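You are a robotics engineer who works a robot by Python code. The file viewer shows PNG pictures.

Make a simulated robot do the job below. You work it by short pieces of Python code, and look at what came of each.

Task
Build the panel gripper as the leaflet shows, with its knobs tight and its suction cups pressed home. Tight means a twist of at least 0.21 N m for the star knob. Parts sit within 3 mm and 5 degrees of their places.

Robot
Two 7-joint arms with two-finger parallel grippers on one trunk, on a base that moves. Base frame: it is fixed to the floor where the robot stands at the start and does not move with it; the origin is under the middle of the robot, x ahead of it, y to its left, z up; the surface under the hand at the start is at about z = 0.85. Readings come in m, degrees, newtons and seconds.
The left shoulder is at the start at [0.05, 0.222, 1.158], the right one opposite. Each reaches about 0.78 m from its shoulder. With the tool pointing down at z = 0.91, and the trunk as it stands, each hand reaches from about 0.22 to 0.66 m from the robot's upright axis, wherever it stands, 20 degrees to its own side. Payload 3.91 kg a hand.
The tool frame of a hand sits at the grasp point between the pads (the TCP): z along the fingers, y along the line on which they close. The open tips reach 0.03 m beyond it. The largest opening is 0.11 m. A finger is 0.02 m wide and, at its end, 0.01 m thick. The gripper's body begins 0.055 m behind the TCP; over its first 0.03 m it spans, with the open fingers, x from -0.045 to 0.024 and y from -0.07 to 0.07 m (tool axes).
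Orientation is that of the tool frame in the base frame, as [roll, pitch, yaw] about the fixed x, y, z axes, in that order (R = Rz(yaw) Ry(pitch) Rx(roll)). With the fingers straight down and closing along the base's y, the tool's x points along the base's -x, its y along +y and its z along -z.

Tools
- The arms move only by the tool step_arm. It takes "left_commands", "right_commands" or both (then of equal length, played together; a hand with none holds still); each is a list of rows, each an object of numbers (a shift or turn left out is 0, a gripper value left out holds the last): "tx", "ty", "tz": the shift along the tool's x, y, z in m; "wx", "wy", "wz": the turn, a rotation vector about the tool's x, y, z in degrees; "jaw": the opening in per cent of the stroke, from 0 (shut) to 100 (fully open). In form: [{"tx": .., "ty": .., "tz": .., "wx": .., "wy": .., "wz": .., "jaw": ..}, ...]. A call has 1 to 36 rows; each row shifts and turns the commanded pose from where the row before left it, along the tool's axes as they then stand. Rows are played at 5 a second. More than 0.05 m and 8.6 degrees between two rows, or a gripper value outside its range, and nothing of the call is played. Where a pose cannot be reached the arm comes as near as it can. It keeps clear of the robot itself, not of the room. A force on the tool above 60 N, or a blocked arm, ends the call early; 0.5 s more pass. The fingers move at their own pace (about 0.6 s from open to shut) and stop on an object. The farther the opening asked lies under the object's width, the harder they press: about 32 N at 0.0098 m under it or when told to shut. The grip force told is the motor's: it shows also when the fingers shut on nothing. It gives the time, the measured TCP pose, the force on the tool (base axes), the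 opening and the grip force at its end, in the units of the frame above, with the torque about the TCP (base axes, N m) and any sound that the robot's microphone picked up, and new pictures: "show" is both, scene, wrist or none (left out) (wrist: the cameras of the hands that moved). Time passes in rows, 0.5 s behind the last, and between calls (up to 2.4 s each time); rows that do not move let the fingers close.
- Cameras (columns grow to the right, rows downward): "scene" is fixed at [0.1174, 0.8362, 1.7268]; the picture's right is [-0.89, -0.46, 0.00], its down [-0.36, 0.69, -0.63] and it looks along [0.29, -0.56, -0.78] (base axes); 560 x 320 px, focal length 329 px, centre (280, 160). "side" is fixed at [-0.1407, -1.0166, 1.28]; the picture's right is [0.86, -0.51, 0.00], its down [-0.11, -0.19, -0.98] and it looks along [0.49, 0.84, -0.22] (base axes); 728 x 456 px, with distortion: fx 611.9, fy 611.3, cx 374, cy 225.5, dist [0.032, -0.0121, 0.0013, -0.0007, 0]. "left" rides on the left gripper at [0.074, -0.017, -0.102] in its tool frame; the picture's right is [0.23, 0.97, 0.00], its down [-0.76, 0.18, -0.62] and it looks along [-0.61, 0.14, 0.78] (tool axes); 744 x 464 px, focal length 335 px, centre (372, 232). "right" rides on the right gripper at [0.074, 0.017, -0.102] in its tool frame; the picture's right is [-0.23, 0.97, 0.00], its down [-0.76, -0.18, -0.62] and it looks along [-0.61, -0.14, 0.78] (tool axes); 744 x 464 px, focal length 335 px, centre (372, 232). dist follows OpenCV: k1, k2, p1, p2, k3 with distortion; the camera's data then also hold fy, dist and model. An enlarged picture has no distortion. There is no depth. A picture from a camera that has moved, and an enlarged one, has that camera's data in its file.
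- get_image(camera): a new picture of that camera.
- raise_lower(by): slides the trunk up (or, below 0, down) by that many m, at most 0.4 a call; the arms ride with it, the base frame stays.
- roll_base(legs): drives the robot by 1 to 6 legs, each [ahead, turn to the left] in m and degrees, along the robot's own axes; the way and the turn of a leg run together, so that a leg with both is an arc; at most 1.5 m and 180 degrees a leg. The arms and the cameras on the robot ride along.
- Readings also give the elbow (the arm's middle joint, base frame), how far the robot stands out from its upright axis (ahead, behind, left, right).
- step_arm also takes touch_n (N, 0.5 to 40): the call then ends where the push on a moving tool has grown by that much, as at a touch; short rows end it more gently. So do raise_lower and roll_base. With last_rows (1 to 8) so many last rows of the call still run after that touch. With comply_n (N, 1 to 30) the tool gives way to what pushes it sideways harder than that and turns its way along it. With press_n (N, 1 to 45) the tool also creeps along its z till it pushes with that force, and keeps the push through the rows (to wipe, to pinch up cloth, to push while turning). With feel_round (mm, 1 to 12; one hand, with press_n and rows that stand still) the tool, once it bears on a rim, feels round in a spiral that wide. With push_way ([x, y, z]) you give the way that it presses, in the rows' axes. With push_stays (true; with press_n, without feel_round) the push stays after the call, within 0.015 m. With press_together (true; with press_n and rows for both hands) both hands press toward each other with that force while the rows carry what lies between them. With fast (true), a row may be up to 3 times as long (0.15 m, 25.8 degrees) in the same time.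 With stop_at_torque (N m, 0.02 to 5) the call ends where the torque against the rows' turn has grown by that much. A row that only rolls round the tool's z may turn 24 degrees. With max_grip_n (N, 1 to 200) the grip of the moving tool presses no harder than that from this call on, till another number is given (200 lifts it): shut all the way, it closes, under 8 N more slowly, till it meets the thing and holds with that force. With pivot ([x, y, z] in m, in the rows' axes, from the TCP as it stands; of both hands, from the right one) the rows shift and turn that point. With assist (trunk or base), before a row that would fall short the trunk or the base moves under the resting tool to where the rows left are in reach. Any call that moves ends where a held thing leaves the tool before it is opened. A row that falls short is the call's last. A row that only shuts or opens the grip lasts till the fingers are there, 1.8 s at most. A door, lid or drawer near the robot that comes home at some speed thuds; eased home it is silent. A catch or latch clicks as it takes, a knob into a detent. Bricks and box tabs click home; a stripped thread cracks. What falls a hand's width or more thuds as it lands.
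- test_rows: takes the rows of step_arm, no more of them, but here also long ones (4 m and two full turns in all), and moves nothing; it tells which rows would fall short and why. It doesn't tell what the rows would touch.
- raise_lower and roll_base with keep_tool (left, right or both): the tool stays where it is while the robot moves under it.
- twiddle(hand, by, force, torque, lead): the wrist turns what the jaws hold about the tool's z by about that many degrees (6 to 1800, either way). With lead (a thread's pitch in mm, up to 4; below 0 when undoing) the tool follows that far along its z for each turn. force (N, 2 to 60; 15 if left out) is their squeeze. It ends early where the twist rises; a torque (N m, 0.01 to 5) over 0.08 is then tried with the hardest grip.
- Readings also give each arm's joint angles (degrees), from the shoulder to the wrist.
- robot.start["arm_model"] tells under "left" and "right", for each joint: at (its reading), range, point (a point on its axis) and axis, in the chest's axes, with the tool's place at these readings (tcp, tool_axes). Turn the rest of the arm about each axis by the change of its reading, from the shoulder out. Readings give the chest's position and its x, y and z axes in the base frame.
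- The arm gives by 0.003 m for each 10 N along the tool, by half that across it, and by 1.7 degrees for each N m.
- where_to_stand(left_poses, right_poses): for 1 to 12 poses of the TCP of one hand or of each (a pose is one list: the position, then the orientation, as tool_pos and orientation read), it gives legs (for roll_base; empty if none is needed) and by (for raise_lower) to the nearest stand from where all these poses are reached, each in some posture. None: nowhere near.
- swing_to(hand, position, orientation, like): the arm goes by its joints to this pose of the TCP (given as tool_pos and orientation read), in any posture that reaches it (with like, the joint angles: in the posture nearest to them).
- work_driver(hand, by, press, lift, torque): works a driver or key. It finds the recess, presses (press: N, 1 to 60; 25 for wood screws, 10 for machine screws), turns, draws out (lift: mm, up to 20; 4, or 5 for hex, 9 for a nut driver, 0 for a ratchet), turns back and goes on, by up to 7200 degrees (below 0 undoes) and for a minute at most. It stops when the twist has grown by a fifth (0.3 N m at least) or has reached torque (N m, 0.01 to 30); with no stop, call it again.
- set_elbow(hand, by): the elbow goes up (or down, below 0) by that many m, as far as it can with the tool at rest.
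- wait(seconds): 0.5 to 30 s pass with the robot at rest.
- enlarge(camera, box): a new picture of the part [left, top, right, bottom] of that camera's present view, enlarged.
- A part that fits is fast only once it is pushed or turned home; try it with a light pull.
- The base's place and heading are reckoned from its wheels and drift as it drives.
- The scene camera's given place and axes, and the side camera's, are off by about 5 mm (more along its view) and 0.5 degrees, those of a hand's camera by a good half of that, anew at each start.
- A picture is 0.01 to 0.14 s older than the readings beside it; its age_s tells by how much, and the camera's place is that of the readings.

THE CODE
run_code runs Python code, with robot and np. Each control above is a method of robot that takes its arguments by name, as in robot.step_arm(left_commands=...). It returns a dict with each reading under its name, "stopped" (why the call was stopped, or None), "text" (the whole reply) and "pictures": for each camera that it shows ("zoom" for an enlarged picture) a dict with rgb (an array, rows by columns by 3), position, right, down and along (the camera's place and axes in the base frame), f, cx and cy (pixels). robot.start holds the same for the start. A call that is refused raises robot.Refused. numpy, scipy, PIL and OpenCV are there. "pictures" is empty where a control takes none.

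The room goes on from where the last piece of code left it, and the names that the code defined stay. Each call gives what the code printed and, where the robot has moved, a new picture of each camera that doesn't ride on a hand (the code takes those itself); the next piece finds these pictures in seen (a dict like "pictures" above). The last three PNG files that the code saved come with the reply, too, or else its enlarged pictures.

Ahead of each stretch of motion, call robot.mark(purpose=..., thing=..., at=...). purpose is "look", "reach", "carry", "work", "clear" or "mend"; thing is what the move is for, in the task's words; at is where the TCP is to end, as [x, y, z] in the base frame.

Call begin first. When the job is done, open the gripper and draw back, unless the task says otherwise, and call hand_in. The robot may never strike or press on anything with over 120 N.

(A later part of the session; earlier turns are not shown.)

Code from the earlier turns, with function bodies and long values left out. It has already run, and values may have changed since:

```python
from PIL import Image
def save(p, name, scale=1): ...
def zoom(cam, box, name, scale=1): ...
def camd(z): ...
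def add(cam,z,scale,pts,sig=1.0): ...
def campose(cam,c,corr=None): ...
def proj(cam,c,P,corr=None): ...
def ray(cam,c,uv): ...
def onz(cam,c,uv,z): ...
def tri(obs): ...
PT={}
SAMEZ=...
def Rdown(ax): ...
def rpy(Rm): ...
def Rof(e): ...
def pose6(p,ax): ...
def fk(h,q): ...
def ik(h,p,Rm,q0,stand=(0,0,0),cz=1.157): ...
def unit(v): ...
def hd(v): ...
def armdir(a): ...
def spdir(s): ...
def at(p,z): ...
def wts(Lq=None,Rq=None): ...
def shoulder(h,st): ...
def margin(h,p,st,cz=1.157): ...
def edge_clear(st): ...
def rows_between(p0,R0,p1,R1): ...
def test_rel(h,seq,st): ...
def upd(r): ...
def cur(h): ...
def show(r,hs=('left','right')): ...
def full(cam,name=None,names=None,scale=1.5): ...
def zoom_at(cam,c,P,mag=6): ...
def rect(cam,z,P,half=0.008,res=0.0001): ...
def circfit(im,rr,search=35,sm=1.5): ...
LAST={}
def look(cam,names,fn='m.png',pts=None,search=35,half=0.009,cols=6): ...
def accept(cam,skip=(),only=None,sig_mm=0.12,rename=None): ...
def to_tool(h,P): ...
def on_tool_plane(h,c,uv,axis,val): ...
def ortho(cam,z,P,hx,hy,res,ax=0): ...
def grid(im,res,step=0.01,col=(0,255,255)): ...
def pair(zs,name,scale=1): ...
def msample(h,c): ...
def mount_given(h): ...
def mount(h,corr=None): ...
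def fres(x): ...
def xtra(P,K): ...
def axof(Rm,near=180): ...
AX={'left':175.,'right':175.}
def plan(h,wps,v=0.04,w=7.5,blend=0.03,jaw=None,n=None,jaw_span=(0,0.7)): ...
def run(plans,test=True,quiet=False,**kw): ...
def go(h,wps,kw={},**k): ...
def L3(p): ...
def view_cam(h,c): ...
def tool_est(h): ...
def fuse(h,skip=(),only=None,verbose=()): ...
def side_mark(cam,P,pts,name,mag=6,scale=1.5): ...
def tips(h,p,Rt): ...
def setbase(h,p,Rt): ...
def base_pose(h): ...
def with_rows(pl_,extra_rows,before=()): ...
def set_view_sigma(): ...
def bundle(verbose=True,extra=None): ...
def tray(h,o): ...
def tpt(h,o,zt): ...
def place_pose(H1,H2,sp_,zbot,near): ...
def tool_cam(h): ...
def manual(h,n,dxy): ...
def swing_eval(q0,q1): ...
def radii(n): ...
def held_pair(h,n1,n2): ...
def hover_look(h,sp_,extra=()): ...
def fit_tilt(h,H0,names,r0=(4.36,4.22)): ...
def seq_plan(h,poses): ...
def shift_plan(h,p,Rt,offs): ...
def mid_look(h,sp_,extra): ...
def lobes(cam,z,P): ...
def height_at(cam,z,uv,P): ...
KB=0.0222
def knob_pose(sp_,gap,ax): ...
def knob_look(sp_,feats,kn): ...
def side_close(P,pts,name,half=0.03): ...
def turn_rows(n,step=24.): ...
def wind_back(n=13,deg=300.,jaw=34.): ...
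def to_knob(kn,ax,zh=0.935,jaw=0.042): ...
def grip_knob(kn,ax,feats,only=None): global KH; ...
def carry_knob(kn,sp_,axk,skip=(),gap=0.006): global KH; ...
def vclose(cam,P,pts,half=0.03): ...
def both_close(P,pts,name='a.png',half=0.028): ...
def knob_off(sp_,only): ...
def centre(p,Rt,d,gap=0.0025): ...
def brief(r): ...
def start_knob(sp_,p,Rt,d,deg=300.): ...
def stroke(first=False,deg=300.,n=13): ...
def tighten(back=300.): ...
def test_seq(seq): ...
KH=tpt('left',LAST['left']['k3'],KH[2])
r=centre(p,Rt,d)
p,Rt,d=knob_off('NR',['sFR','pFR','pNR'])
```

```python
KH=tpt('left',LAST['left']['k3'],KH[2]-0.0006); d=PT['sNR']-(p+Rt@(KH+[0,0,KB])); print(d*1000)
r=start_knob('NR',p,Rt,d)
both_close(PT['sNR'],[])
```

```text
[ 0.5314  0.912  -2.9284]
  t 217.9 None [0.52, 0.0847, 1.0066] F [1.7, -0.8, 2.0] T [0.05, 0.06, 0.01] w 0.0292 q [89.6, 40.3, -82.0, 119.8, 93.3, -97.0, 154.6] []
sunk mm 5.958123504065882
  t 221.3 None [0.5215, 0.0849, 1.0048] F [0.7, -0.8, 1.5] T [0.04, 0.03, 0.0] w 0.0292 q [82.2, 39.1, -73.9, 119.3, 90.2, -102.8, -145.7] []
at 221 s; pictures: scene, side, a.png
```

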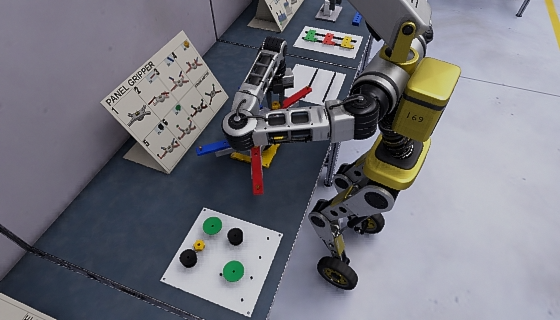

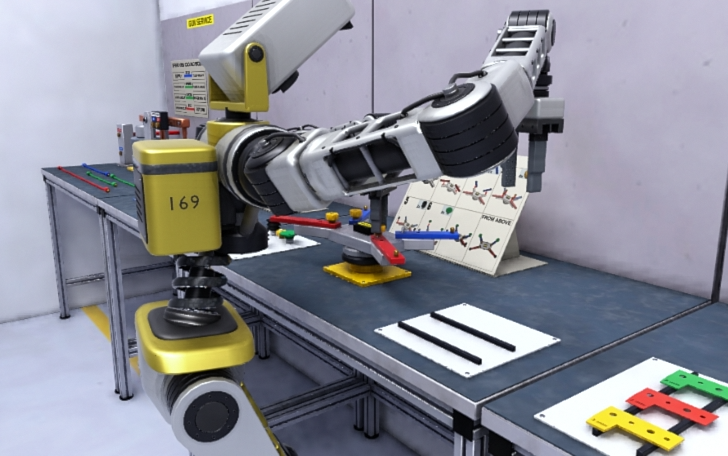

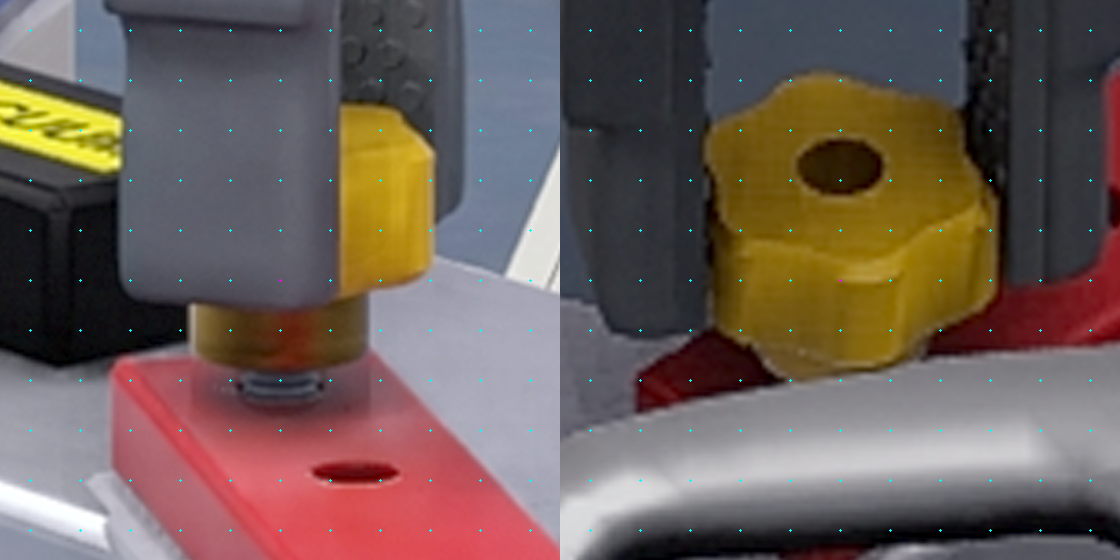

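```python
def run_down():
    for i in range(3):
        r=stroke(first=(i==0))
        if r['stopped']: return r
    return tighten()
r=run_down()
both_close(PT['sNR'],[]); pl=full('left','b.png',list(PT)); print(r['left_orientation'],r['left_elbow'])
```

```text
t 225.2 None [0.522, 0.0868, 1.0033] F [-1.6, 1.1, 0.9] T [0.0, 0.0, 0.02] w 0.0292 q [88.5, 40.4, -81.1, 119.6, 92.9, -97.7, 154.6] []
  t 228.3 None [0.5222, 0.086, 1.0028] F [1.8, -2.9, -0.1] T [0.04, 0.02, 0.03] w 0.0292 q [85.7, 40.3, -78.0, 119.7, 91.8, -99.6, -145.9] []
  t 232.2 None [0.5217, 0.0868, 1.0024] F [0.4, -0.3, 1.2] T [0.02, 0.03, -0.01] w 0.0293 q [89.4, 40.7, -81.9, 119.6, 93.6, -97.1, 154.2] []
  t 235.3 None [0.521, 0.0869, 1.0018] F [0.3, -0.3, 2.6] T [0.0, 0.05, 0.02] w 0.0293 q [85.5, 40.5, -78.0, 119.8, 91.6, -99.4, -146.3] []
  t 239.2 None [0.5218, 0.0857, 1.0008] F [2.6, -0.2, 0.1] T [-0.03, -0.06, 0.04] w 0.0293 q [88.2, 40.6, -81.3, 119.9, 92.4, -97.4, 154.4] []
  t 242.2 None [0.5205, 0.0876, 0.999] F [2.2, -3.6, -0.4] T [0.05, 0.0, 0.0] w 0.029 q [85.0, 40.3, -77.5, 119.9, 91.3, -99.9, -145.9] []
  t 245.9 None [0.5218, 0.0876, 1.0011] F [-0.1, -0.3, 0.6] T [0.01, 0.01, -0.01] w 0.0368 q [87.2, 40.7, -80.2, 119.9, 92.2, -98.1, 154.1] []
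  t 261.5 the twist at the wrist rose to the torque asked for [0.523, 0.0866, 0.9997] F [0.0, 0.2, 1.2] T [-0.02, 0.01, -0.01] w 0.0451 q [80.3, 39.5, -72.7, 119.8, 89.0, -103.3, -52.1] ['fingers rolled: 254.0', 'strokes: 3']
[180.0, 0.1, 43.9] [0.4734, 0.3651, 1.1223]
at 262 s; pictures: scene, side, a.png, b.png
```

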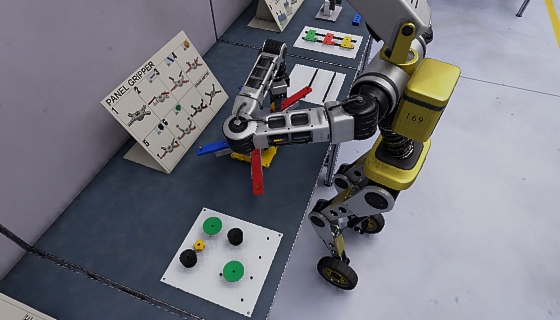

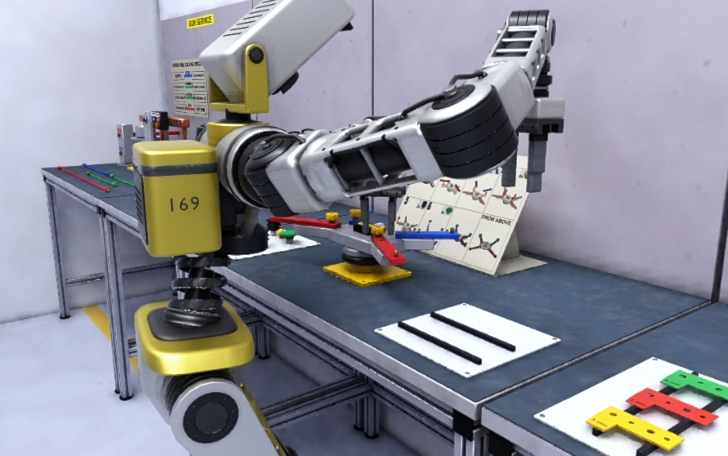

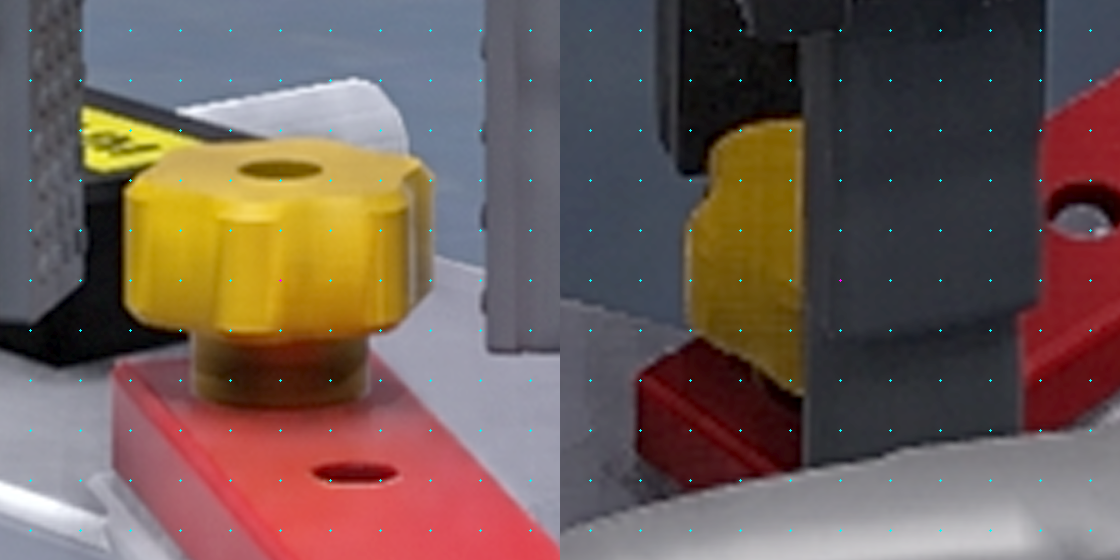

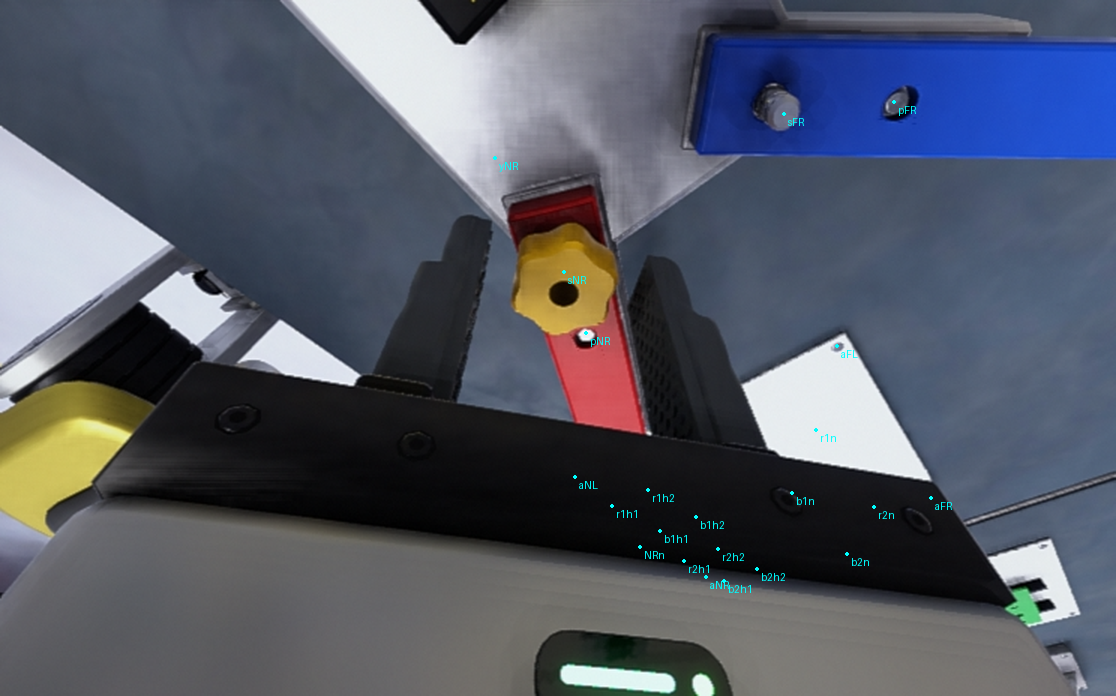

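```python
AX['left']=43.9; PT['k7']=at(PT['sNR'],PT['k5'][2]); SAMEZ[-1]+=['k7']
o=look('left',['k7','sFR','pFR','aFL'],'c.png'); p,Rt=fuse('left',verbose=['k7','sNR']); setbase('left',p,Rt)
r=to_knob('k4',92,zh=0.938)
if r:
    pl=full('left','a.png',list(PT)); o=look('left',['k4','c2','g2','kFR','c1'],'b.png')
```

```text
k7 d [-0.43 -0.98] r 4.42 s 5.98
sFR d [ 0.4  -0.67] r 3.0 s 2.91
pFR d [ 0.72 -0.92] r 2.68 s 5.96
aFL d [ 0.2  -1.82] r 3.92 s 5.29
rms/sig 0.31 left [-1.8 -0.4 -2. ] [-0.4   0.11 -0.25] | right [-0.8 -0.4 -2.5] [-0.11 -0.08 -0.03]
 view ('left', 261.5) [-0.13  0.14 -1.03] [0.05 0.01 0.05]
k7 [0.5214 0.0865 0.9834]
sNR [0.5216 0.0867 0.9726]
tool est [0.5218 0.0875 0.9988] [-179.98    0.1    43.95] read [0.523  0.0866 0.9997] cmd None
t 265.6 stopped: None
  left [0.4992, 0.5861, 0.9383] [179.8, -0.2, 92.0] F [0.1, 0.8, 0.6] T [0.0, 0.01, -0.03] w 0.0425 0.1 q [74.5, 98.2, -82.3, 82.0, 93.1, -82.5, -99.3]
  > left joints allow a turn about the tool's z of: [70.0, -270.0]
k4 d [0.03 1.35] r 4.35 s 5.39
c2 d [-0.15  1.18] r 2.95 s 5.06
g2 d [0.07 1.5 ] r 2.9 s 6.2
kFR d [-0.08  1.62] r 3.9 s 5.09
c1 d [0.28 1.4 ] r 2.95 s 4.27
at 266 s; pictures: scene, side, c.png, a.png, b.png
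```

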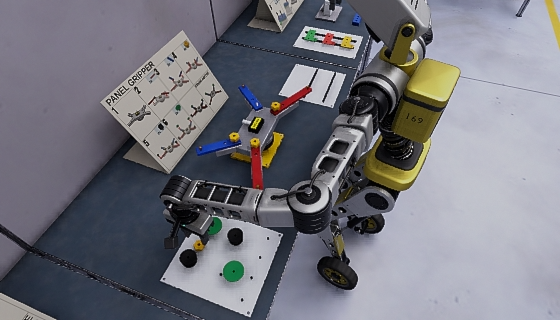

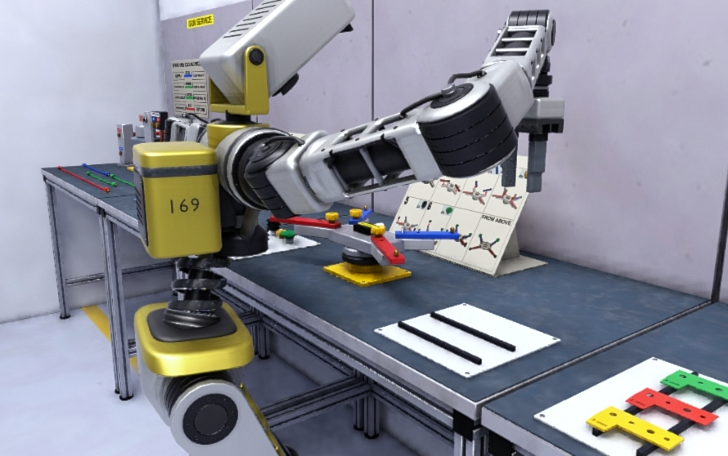

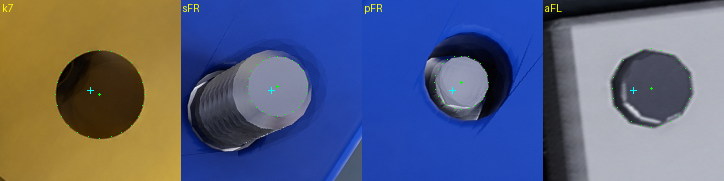

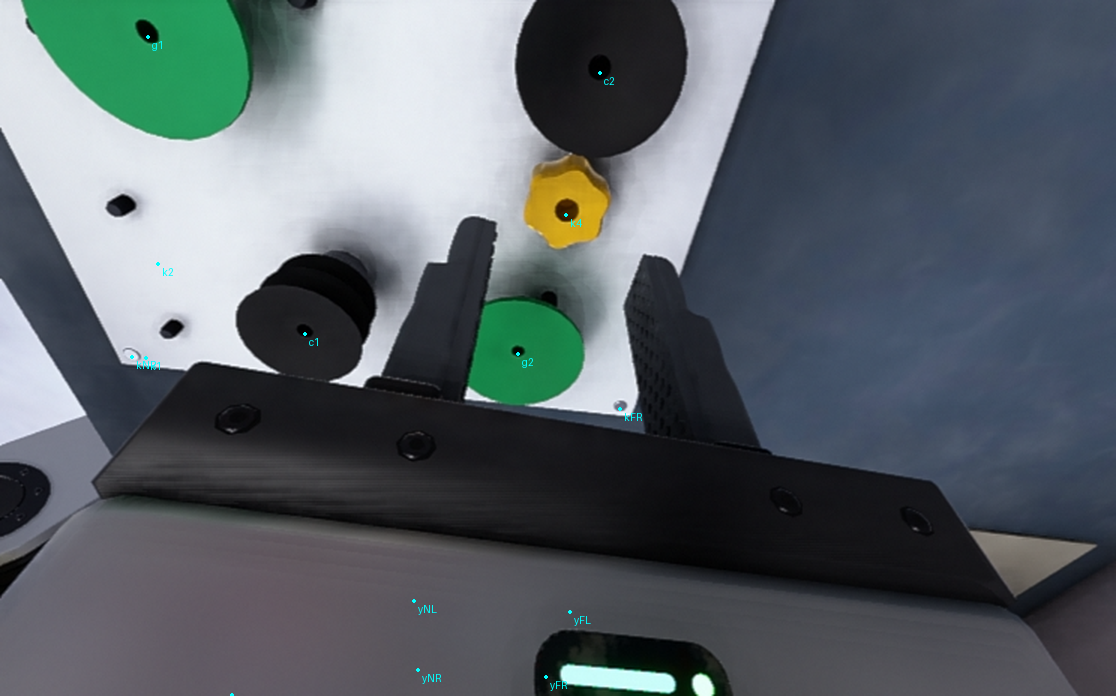

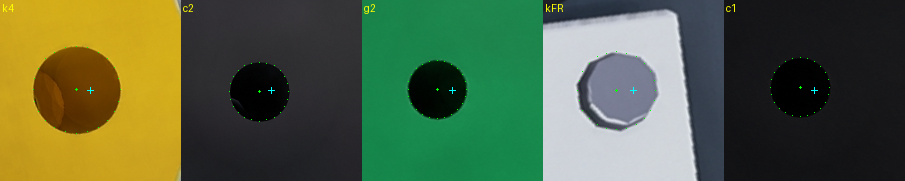

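```python
o=look('scene',['k7','NRn','FRn'],'c.png'); accept('scene',only=['k7'],sig_mm=0.15)
grip_knob('k4',92,['c2','c1','g1'])
```

```text
k7 d [ 0.45 -0.15] r 4.18 s 4.01
NRn d [-0.02  0.  ] r 3.8 s 3.64
FRn d [ 0.05 -0.13] r 3.58 s 2.88
rms/sig 0.31 left [-1.8 -0.4 -2. ] [-0.41  0.1  -0.25] | right [-0.8 -0.4 -2.5] [-0.11 -0.08 -0.03]
 view ('left', 265.6) [-0.03 -0.92  0.41] [-0.01 -0.   -0.05]
k4 [0.5004 0.5893 0.8759]
k5 [0.4999 0.2653 0.9834]
tool est [0.4996 0.5856 0.9386] [179.84  -0.24  91.99] read [0.4992 0.5861 0.9383] cmd [0.5003 0.5891 0.938 ]
t 267.6 stopped: None
  left [0.5004, 0.5911, 0.8954] [-180.0, -0.1, 92.0] F [-0.5, -0.9, -0.3] T [0.01, 0.0, 0.0] w 0.0285 32.1 q [70.6, 96.0, -87.0, 78.4, 95.3, -74.5, -101.4]
  > left joints allow a turn about the tool's z of: [70.0, -270.0]
k4 d [-0.2 -0.4] r 4.4 s 4.97
c2 d [-0.28 -0.13] r 2.98 s 5.9
c1 d [-3.22  3.65] r 3.15 s 2.05
g1 d [-0.8  -0.23] r 2.98 s 6.49
at 268 s; pictures: scene, side, c.png, b.png, a.png
```

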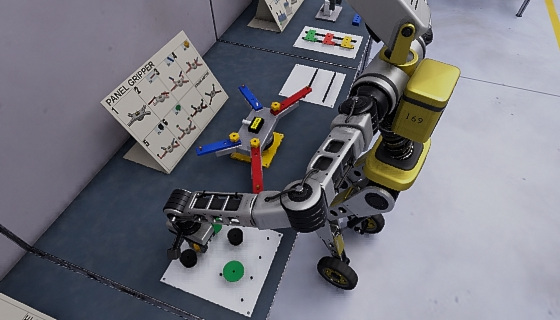

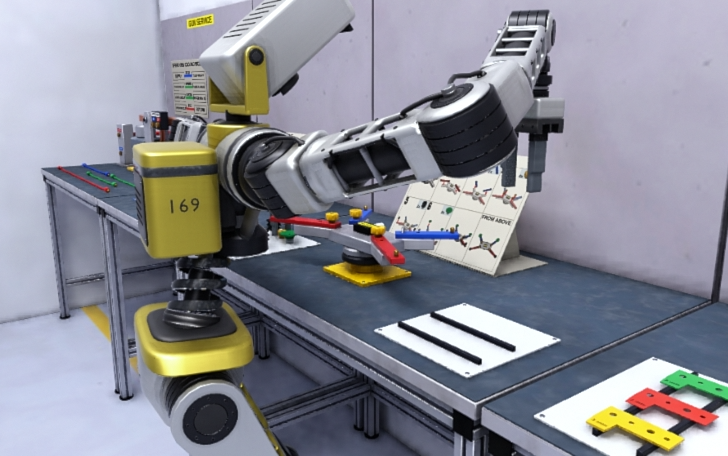

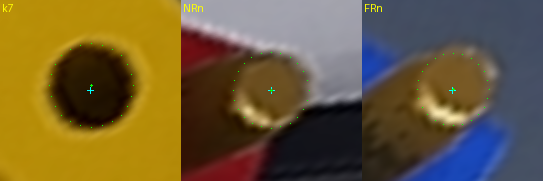

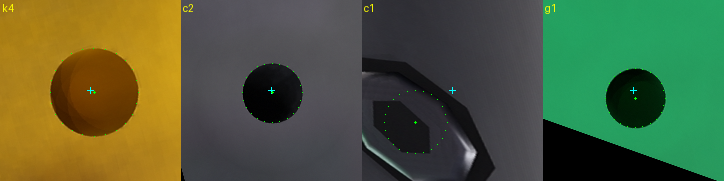

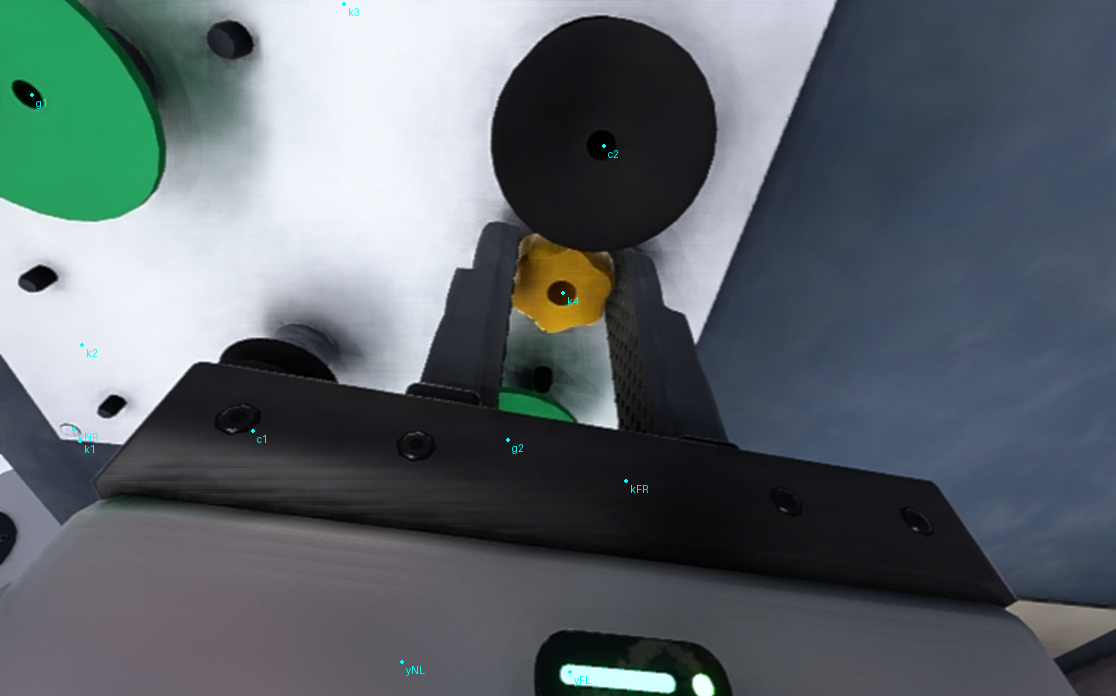

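```python
r=carry_knob('k4','FR',262,skip=['c1'])
if r: pl=full('left','a.png',list(PT)); knob_look('FR',['k7','pNR','pFR','FRn','yFR'],'k4')
```

```text
rms/sig 0.31 left [-1.7 -0.4 -2. ] [-0.41  0.11 -0.25] | right [-0.8 -0.4 -2.5] [-0.11 -0.08 -0.03]
 view ('left', 267.6) [ 0.3  -0.   -0.42] [-0.   -0.01  0.  ]
k4 [0.5003 0.5893 0.8759]
tool est [0.5    0.5925 0.8952] [-179.99   -0.03   91.91] read [0.5004 0.5911 0.8954] cmd [0.5004 0.5893 0.8944]
knob in tool [-3.3576  0.3132 19.2721]
24
t 272.8 stopped: None
  left [0.594, 0.0928, 1.0216] [179.8, -0.4, -98.1] F [0.4, 0.1, -0.1] T [-0.02, 0.02, 0.01] w 0.0285 32.2 q [90.5, 37.5, -79.9, 102.6, 93.0, -99.7, 152.3]
  > left joints allow a turn about the tool's z of: [320.0, -20.0]
k7 d [0.08 1.23] r 4.35 s 6.59
pNR d [0.   1.02] r 2.5 s 6.34
pFR d [0.25 1.08] r 2.65 s 4.45
yFR d [3.62 1.15] r 4.05 s 1.11
k4 d [-0.03  0.15] r 4.35 s 5.57
knob in tool [-3.5031  0.3591 19.2721]
at 273 s; pictures: scene, side, a.png, b.png
```

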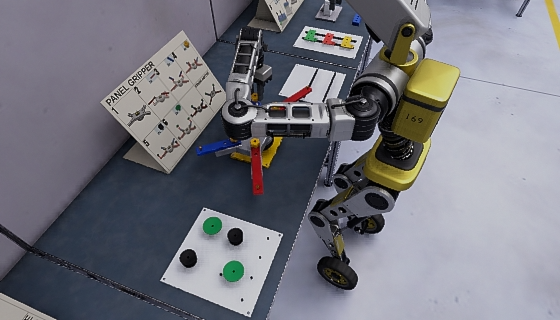

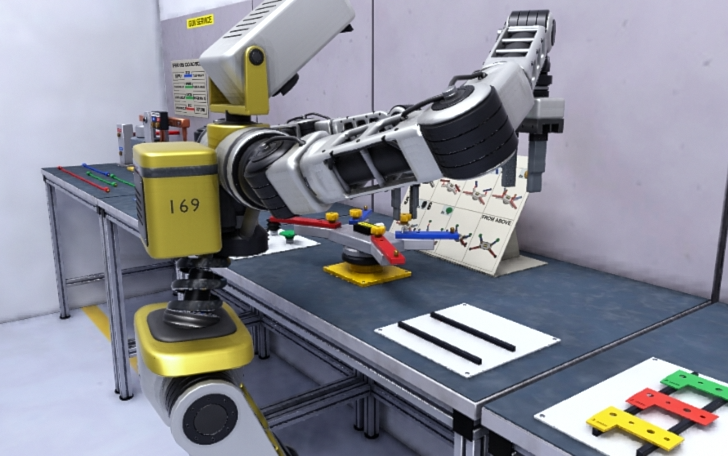

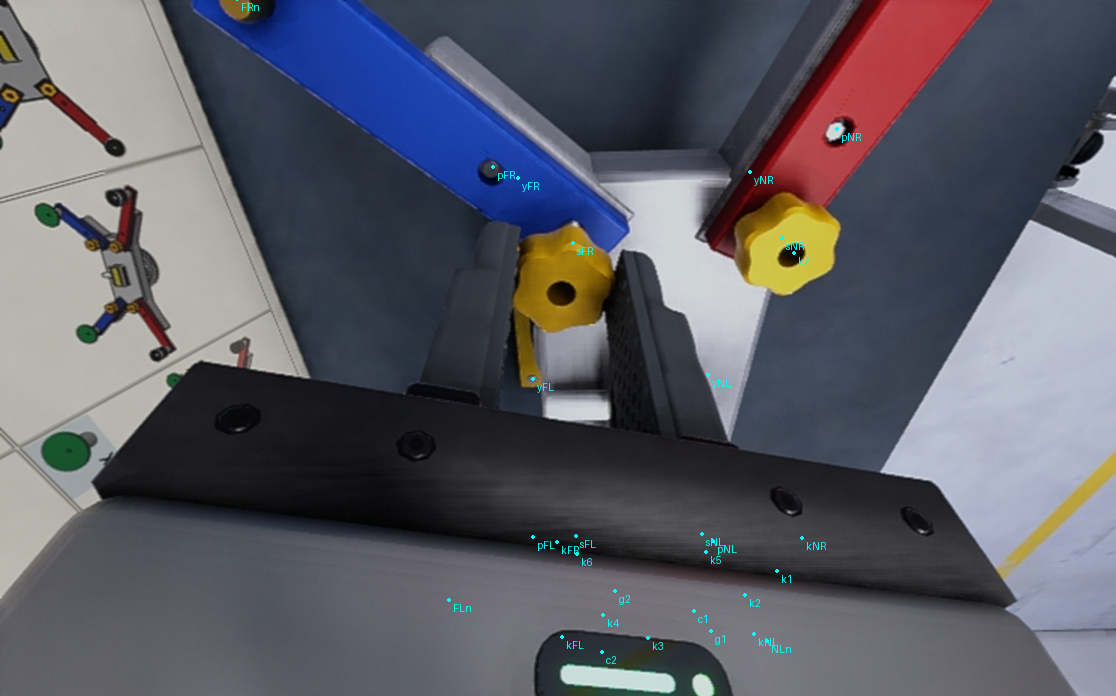

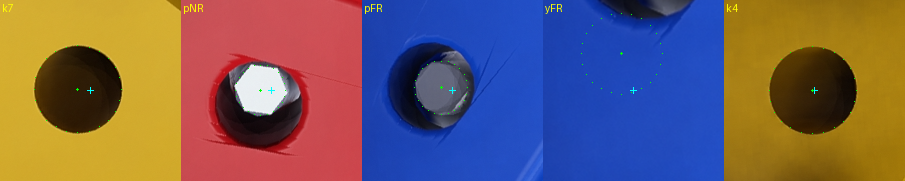

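```python
KH=tpt('left',LAST['left']['k4'],KH[2]-0.0003)
p,Rt,d=knob_off('FR',['k7','pFR','pNR'])
r=centre(p,Rt,d)
knob_look('FR',['k7','pFR','pNR'],'k4')
p,Rt,d=knob_off('FR',['k7','pFR','pNR'])
```

```text
rms/sig 0.3 left [-1.7 -0.4 -2. ] [-0.41  0.11 -0.25] | right [-0.8 -0.4 -2.5] [-0.11 -0.08 -0.04]
 view ('left', 272.8) [-0.22 -0.87 -0.32] [-0.01 -0.    0.01]
k5 [0.4999 0.2653 0.9835]
sFR [0.591  0.0952 0.9726]
tool est [0.5945 0.0926 1.0213] [179.79  -0.42 -98.07] read [0.594  0.0928 1.0216] cmd [0.5909 0.0918 1.0201]
stud - knob bottom [-3.4539 -0.4883 -7.4323]
(array([ 0.8353, -0.5498,  0.    ]), array([-0.8426, -0.5386,  0.    ]))
t 273.5 stopped: None
  left [0.5902, 0.0908, 1.0154] [179.8, -0.4, -98.2] F [-0.2, -0.7, 0.0] T [-0.02, 0.0, 0.01] w 0.0285 31.9 q [89.8, 37.5, -80.2, 103.5, 92.5, -99.2, 153.0]
  > left joints allow a turn about the tool's z of: [320.0, -20.0]
k7 d [-0.95 -0.27] r 4.35 s 6.5
pFR d [-1.15 -0.25] r 2.65 s 4.66
pNR d [-1.  -0.2] r 2.5 s 6.23
k4 d [ 0.03 -0.02] r 4.35 s 5.64
knob in tool [-3.2942  0.284  18.9721]
rms/sig 0.3 left [-1.8 -0.4 -2. ] [-0.41  0.11 -0.25] | right [-0.8 -0.4 -2.5] [-0.11 -0.08 -0.03]
 view ('left', 273.5) [0.99 0.17 0.18] [ 0.   -0.02  0.  ]
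k5 [0.4999 0.2653 0.9835]
sFR [0.591  0.0952 0.9727]
tool est [0.5909 0.0913 1.0151] [179.81  -0.42 -98.13] read [0.5902 0.0908 1.0154] cmd [0.5911 0.0922 1.0163]
stud - knob bottom [ 0.0701  0.8826 -1.2091]
(array([ 0.8353, -0.5497,  0.    ]), array([-0.8426, -0.5385,  0.    ]))
at 274 s; pictures: scene, side, b.png, a.png
```

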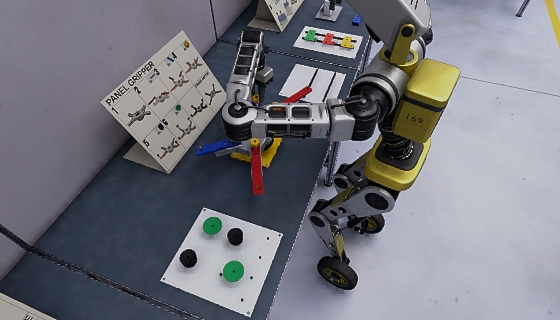

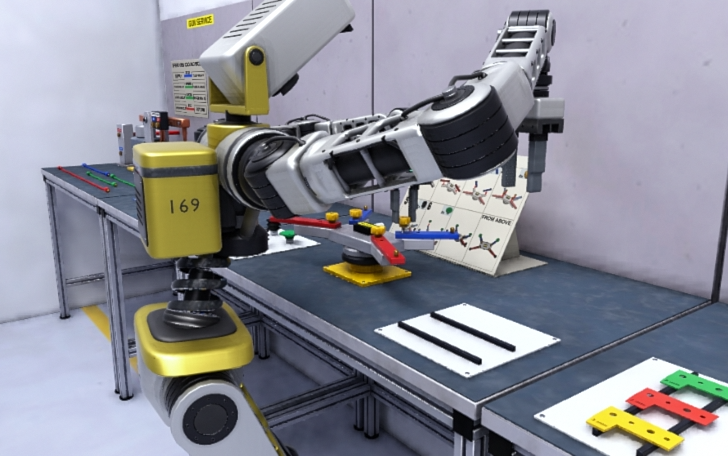

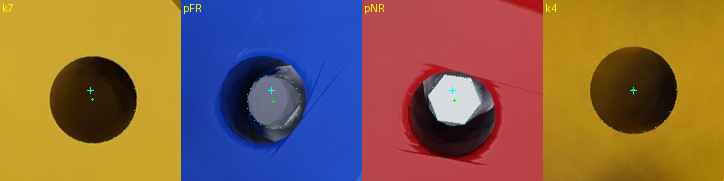

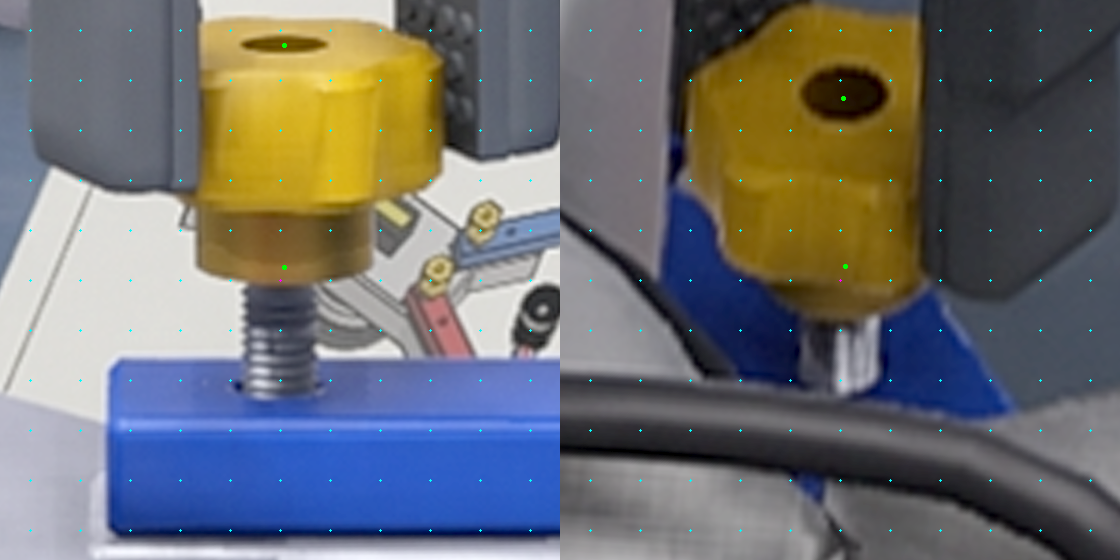

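```python
r=start_knob('FR',p,Rt,d)
both_close(PT['sFR'],[])
```

```text
t 274.5 None [0.5901, 0.091, 1.0096] F [-0.5, 0.5, 2.8] T [0.0, 0.04, 0.0] w 0.0289 q [88.9, 37.9, -80.6, 103.9, 91.6, -98.4, 152.9] []
sunk mm 4.223776790763689
  t 277.9 None [0.5926, 0.0927, 1.0074] F [-0.5, -1.4, 2.6] T [0.01, 0.0, 0.02] w 0.029 q [84.0, 36.8, -74.4, 103.3, 88.1, -102.7, -147.5] []
at 278 s; pictures: scene, side, a.png
```

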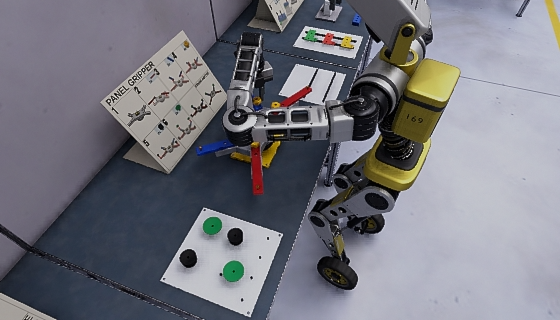

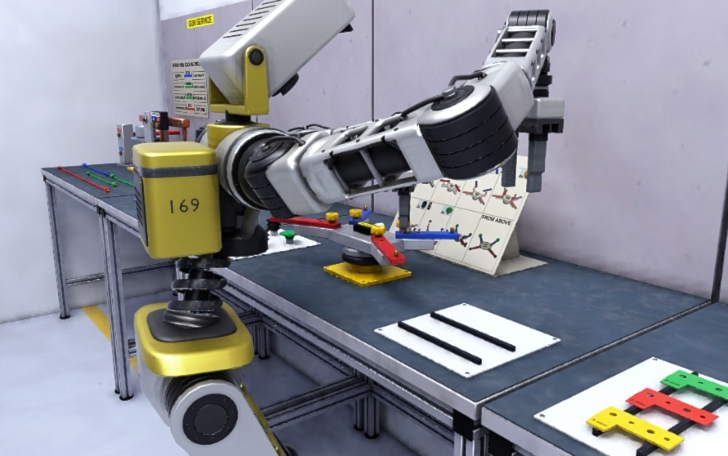

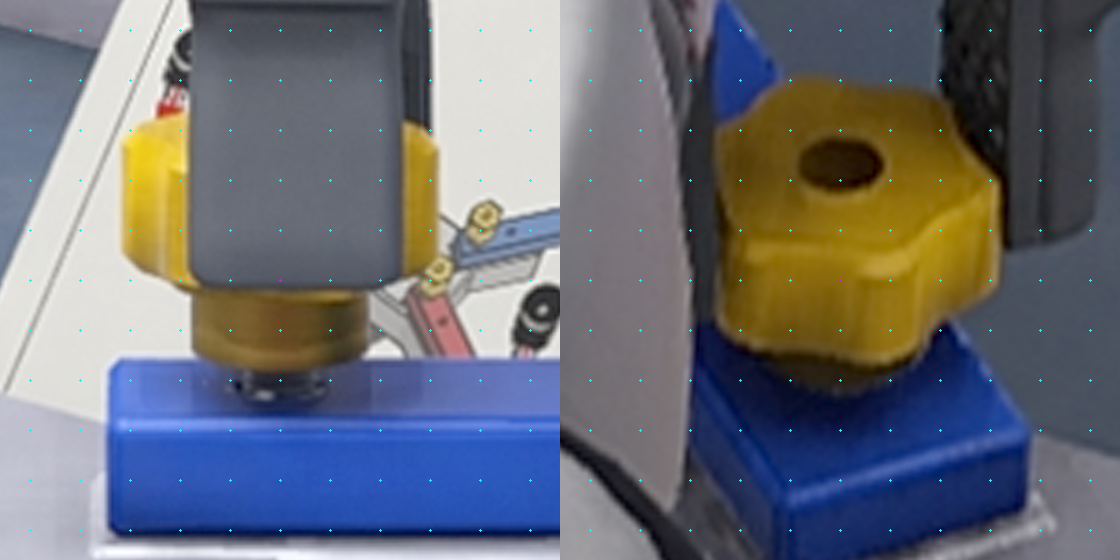

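```python
knob_look('FR',[],'k4'); KH=tpt('left',LAST['left']['k4'],KH[2])
r=run_down()
both_close(PT['sFR'],[]); pl=full('left','b.png',list(PT)); print(r['left_orientation'],r['left_elbow'])
```

```text
k4 d [ 0.05 -0.02] r 4.35 s 5.35
knob in tool [-3.2607  0.3012 18.9721]
  t 281.6 None [0.5906, 0.0954, 1.0046] F [0.6, 0.5, 0.1] T [-0.02, -0.02, 0.03] w 0.0292 q [84.3, 37.9, -75.5, 104.4, 88.4, -101.4, 152.7] []
  t 284.6 None [0.5894, 0.0951, 1.0049] F [-4.8, -1.2, 0.0] T [-0.02, -0.02, -0.05] w 0.0291 q [85.5, 38.0, -77.6, 104.3, 89.1, -100.1, -147.4] []
  t 289.0 None [0.5916, 0.0948, 1.0043] F [-0.4, -0.6, 0.2] T [-0.01, 0.0, 0.01] w 0.0289 q [82.4, 37.7, -74.2, 104.5, 86.9, -101.9, 152.8] []
  t 292.0 None [0.5892, 0.095, 1.0031] F [-0.6, 3.5, 3.0] T [0.0, 0.05, 0.03] w 0.029 q [83.8, 37.7, -76.6, 104.4, 87.6, -100.6, -147.2] []
  t 296.4 None [0.5897, 0.0954, 1.0032] F [-0.8, 0.1, 0.6] T [0.04, -0.03, 0.01] w 0.0291 q [82.0, 37.6, -74.9, 104.4, 86.4, -101.4, 152.7] []
  t 299.5 None [0.5903, 0.095, 1.0019] F [-1.4, 2.9, 1.8] T [0.01, 0.0, 0.01] w 0.0291 q [83.8, 38.0, -77.3, 104.5, 87.5, -99.8, -147.6] []
  t 303.5 None [0.5917, 0.096, 1.0012] F [-0.3, 0.7, -0.5] T [-0.02, -0.01, -0.01] w 0.0372 q [82.9, 37.7, -75.8, 104.3, 87.1, -100.9, 152.6] []
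  t 318.5 the twist at the wrist rose to the torque asked for [0.5911, 0.0938, 1.0012] F [0.1, 0.1, 0.3] T [-0.03, -0.02, 0.03] w 0.0454 q [79.4, 36.9, -71.5, 104.5, 84.6, -103.7, -53.7] ['fingers rolled: 254.0', 'strokes: 3']
[-180.0, -0.2, 55.9] [0.4772, 0.353, 1.1249]
at 319 s; pictures: scene, side, a.png, b.png
```

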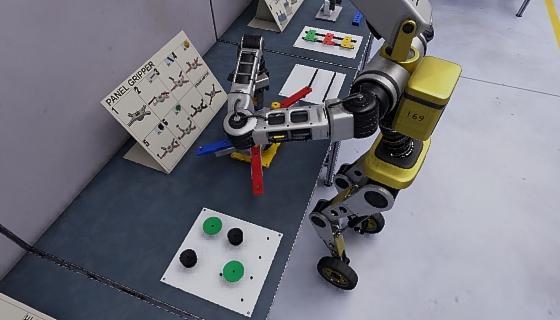

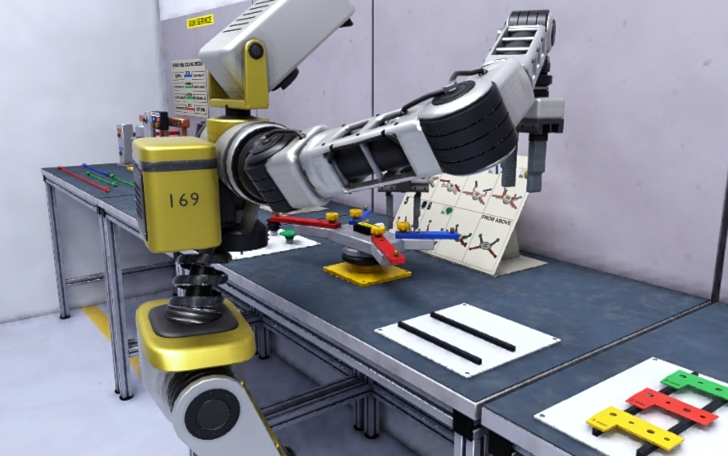

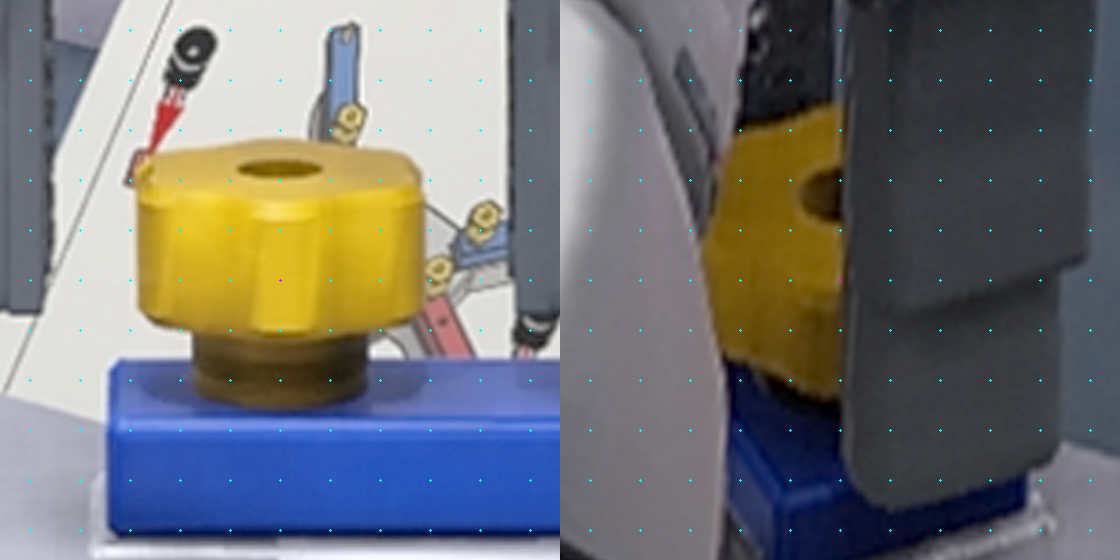

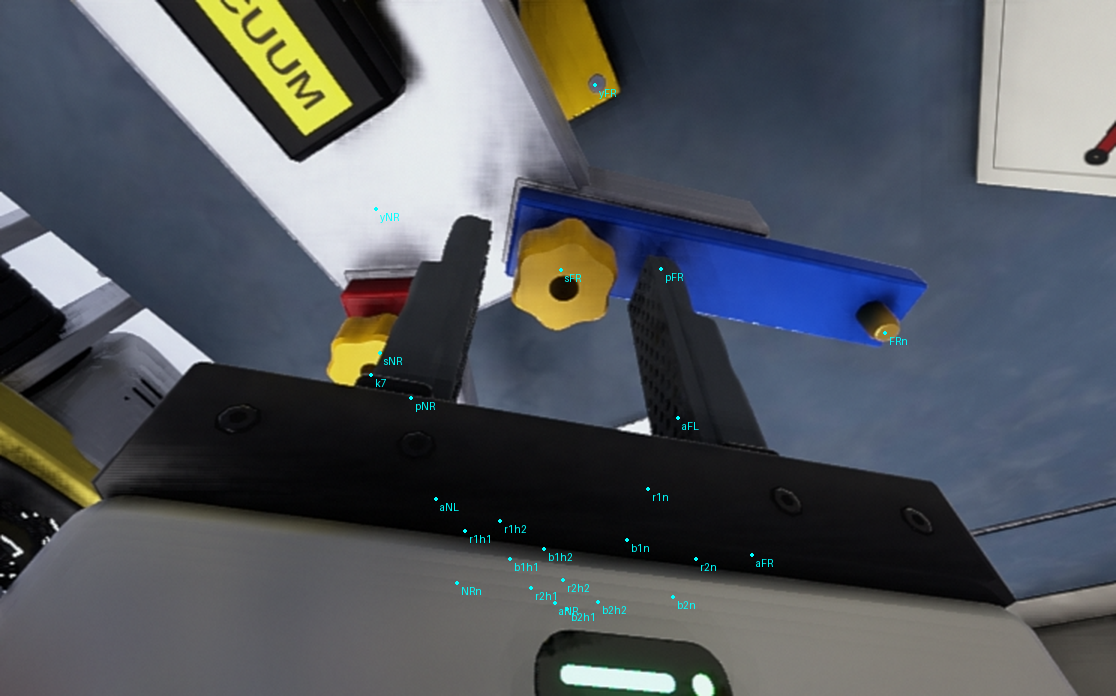

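```python
AX['left']=55.9; PT['k8']=at(PT['sFR'],PT['k5'][2]); SAMEZ[-1]+=['k8']
def radii(n):
    if n[0]=='s' and n[1] in 'NF': return (28,32)
    if n[0]=='p' and n[1] in 'NF': return (24,28)
    if n[0] in 'yak' and n[1] in 'NF': return (34,41)
    if n[2:3]=='h': return (41,46)
    if n[2:3]=='n': return (33,37)
    if n[0]=='k': return (41,46)
    return (26,32)
o=look('left',['k8','FRn','yFR'],'c.png'); p,Rt=fuse('left',verbose=['k8','FRn','NRn','NLn','FLn']); setbase('left',p,Rt)
ims=[vclose('side',PT[n],[PT[n]],0.016)[0] for n in('NRn','FRn','FLn')]; Image.fromarray(np.concatenate(ims,1)).save('b.png')
def to_cup(cn,ax,jaw,zh,zg,thing):
    p,Rt=base_pose('left'); a0=axof(Rt,AX['left']); gk=at(PT[cn],zh); zc=max(1.05,p[2]+0.055)
    robot.mark(purpose='reach',thing=thing,at=L3(at(gk,zg)))
    return go('left',[(at(p,zc),a0),(at(gk,zc),ax-0.1*(ax-a0)),(gk,ax)],blend=0.03,jaw=jaw,jaw_span=(0.3,0.7),w=8)
r=to_cup('c1',48,0.058,0.955,0.898,'black suction cup')
if r: pl=full('left','a.png',list(PT))
```

```text
k8 d [ 0.85 -0.33] r 4.35 s 5.56
FRn d [ 0.87 -0.5 ] r 3.68 s 3.98
yFR d [ 1.13 -0.3 ] r 3.5 s 5.22
rms/sig 0.3 left [-1.8 -0.4 -2. ] [-0.41  0.1  -0.26] | right [-0.8 -0.4 -2.5] [-0.11 -0.08 -0.04]
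 view ('left', 318.5) [-0.68  0.3  -0.1 ] [0.01 0.02 0.  ]
FLn [0.6436 0.3545 0.9734]
FRn [0.6826 0.0356 0.9734]
NLn [0.4142 0.4001 0.9734]
NRn [ 0.4704 -0.0651  0.9734]
k8 [0.5912 0.0953 0.9835]
tool est [0.591  0.0954 1.0002] [179.97  -0.12  55.82] read [0.5911 0.0938 1.0012] cmd None
t 322.3 stopped: None
  left [0.4154, 0.5275, 0.9563] [-179.9, 0.2, 48.3] F [0.3, -0.6, 0.2] T [0.02, -0.02, -0.01] w 0.0574 0.0 q [80.2, 116.0, -86.6, 108.5, 92.4, -83.9, -134.3]
  > left joints allow a turn about the tool's z of: [30.0, -300.0]
at 322 s; pictures: scene, side, c.png, b.png, a.png
```

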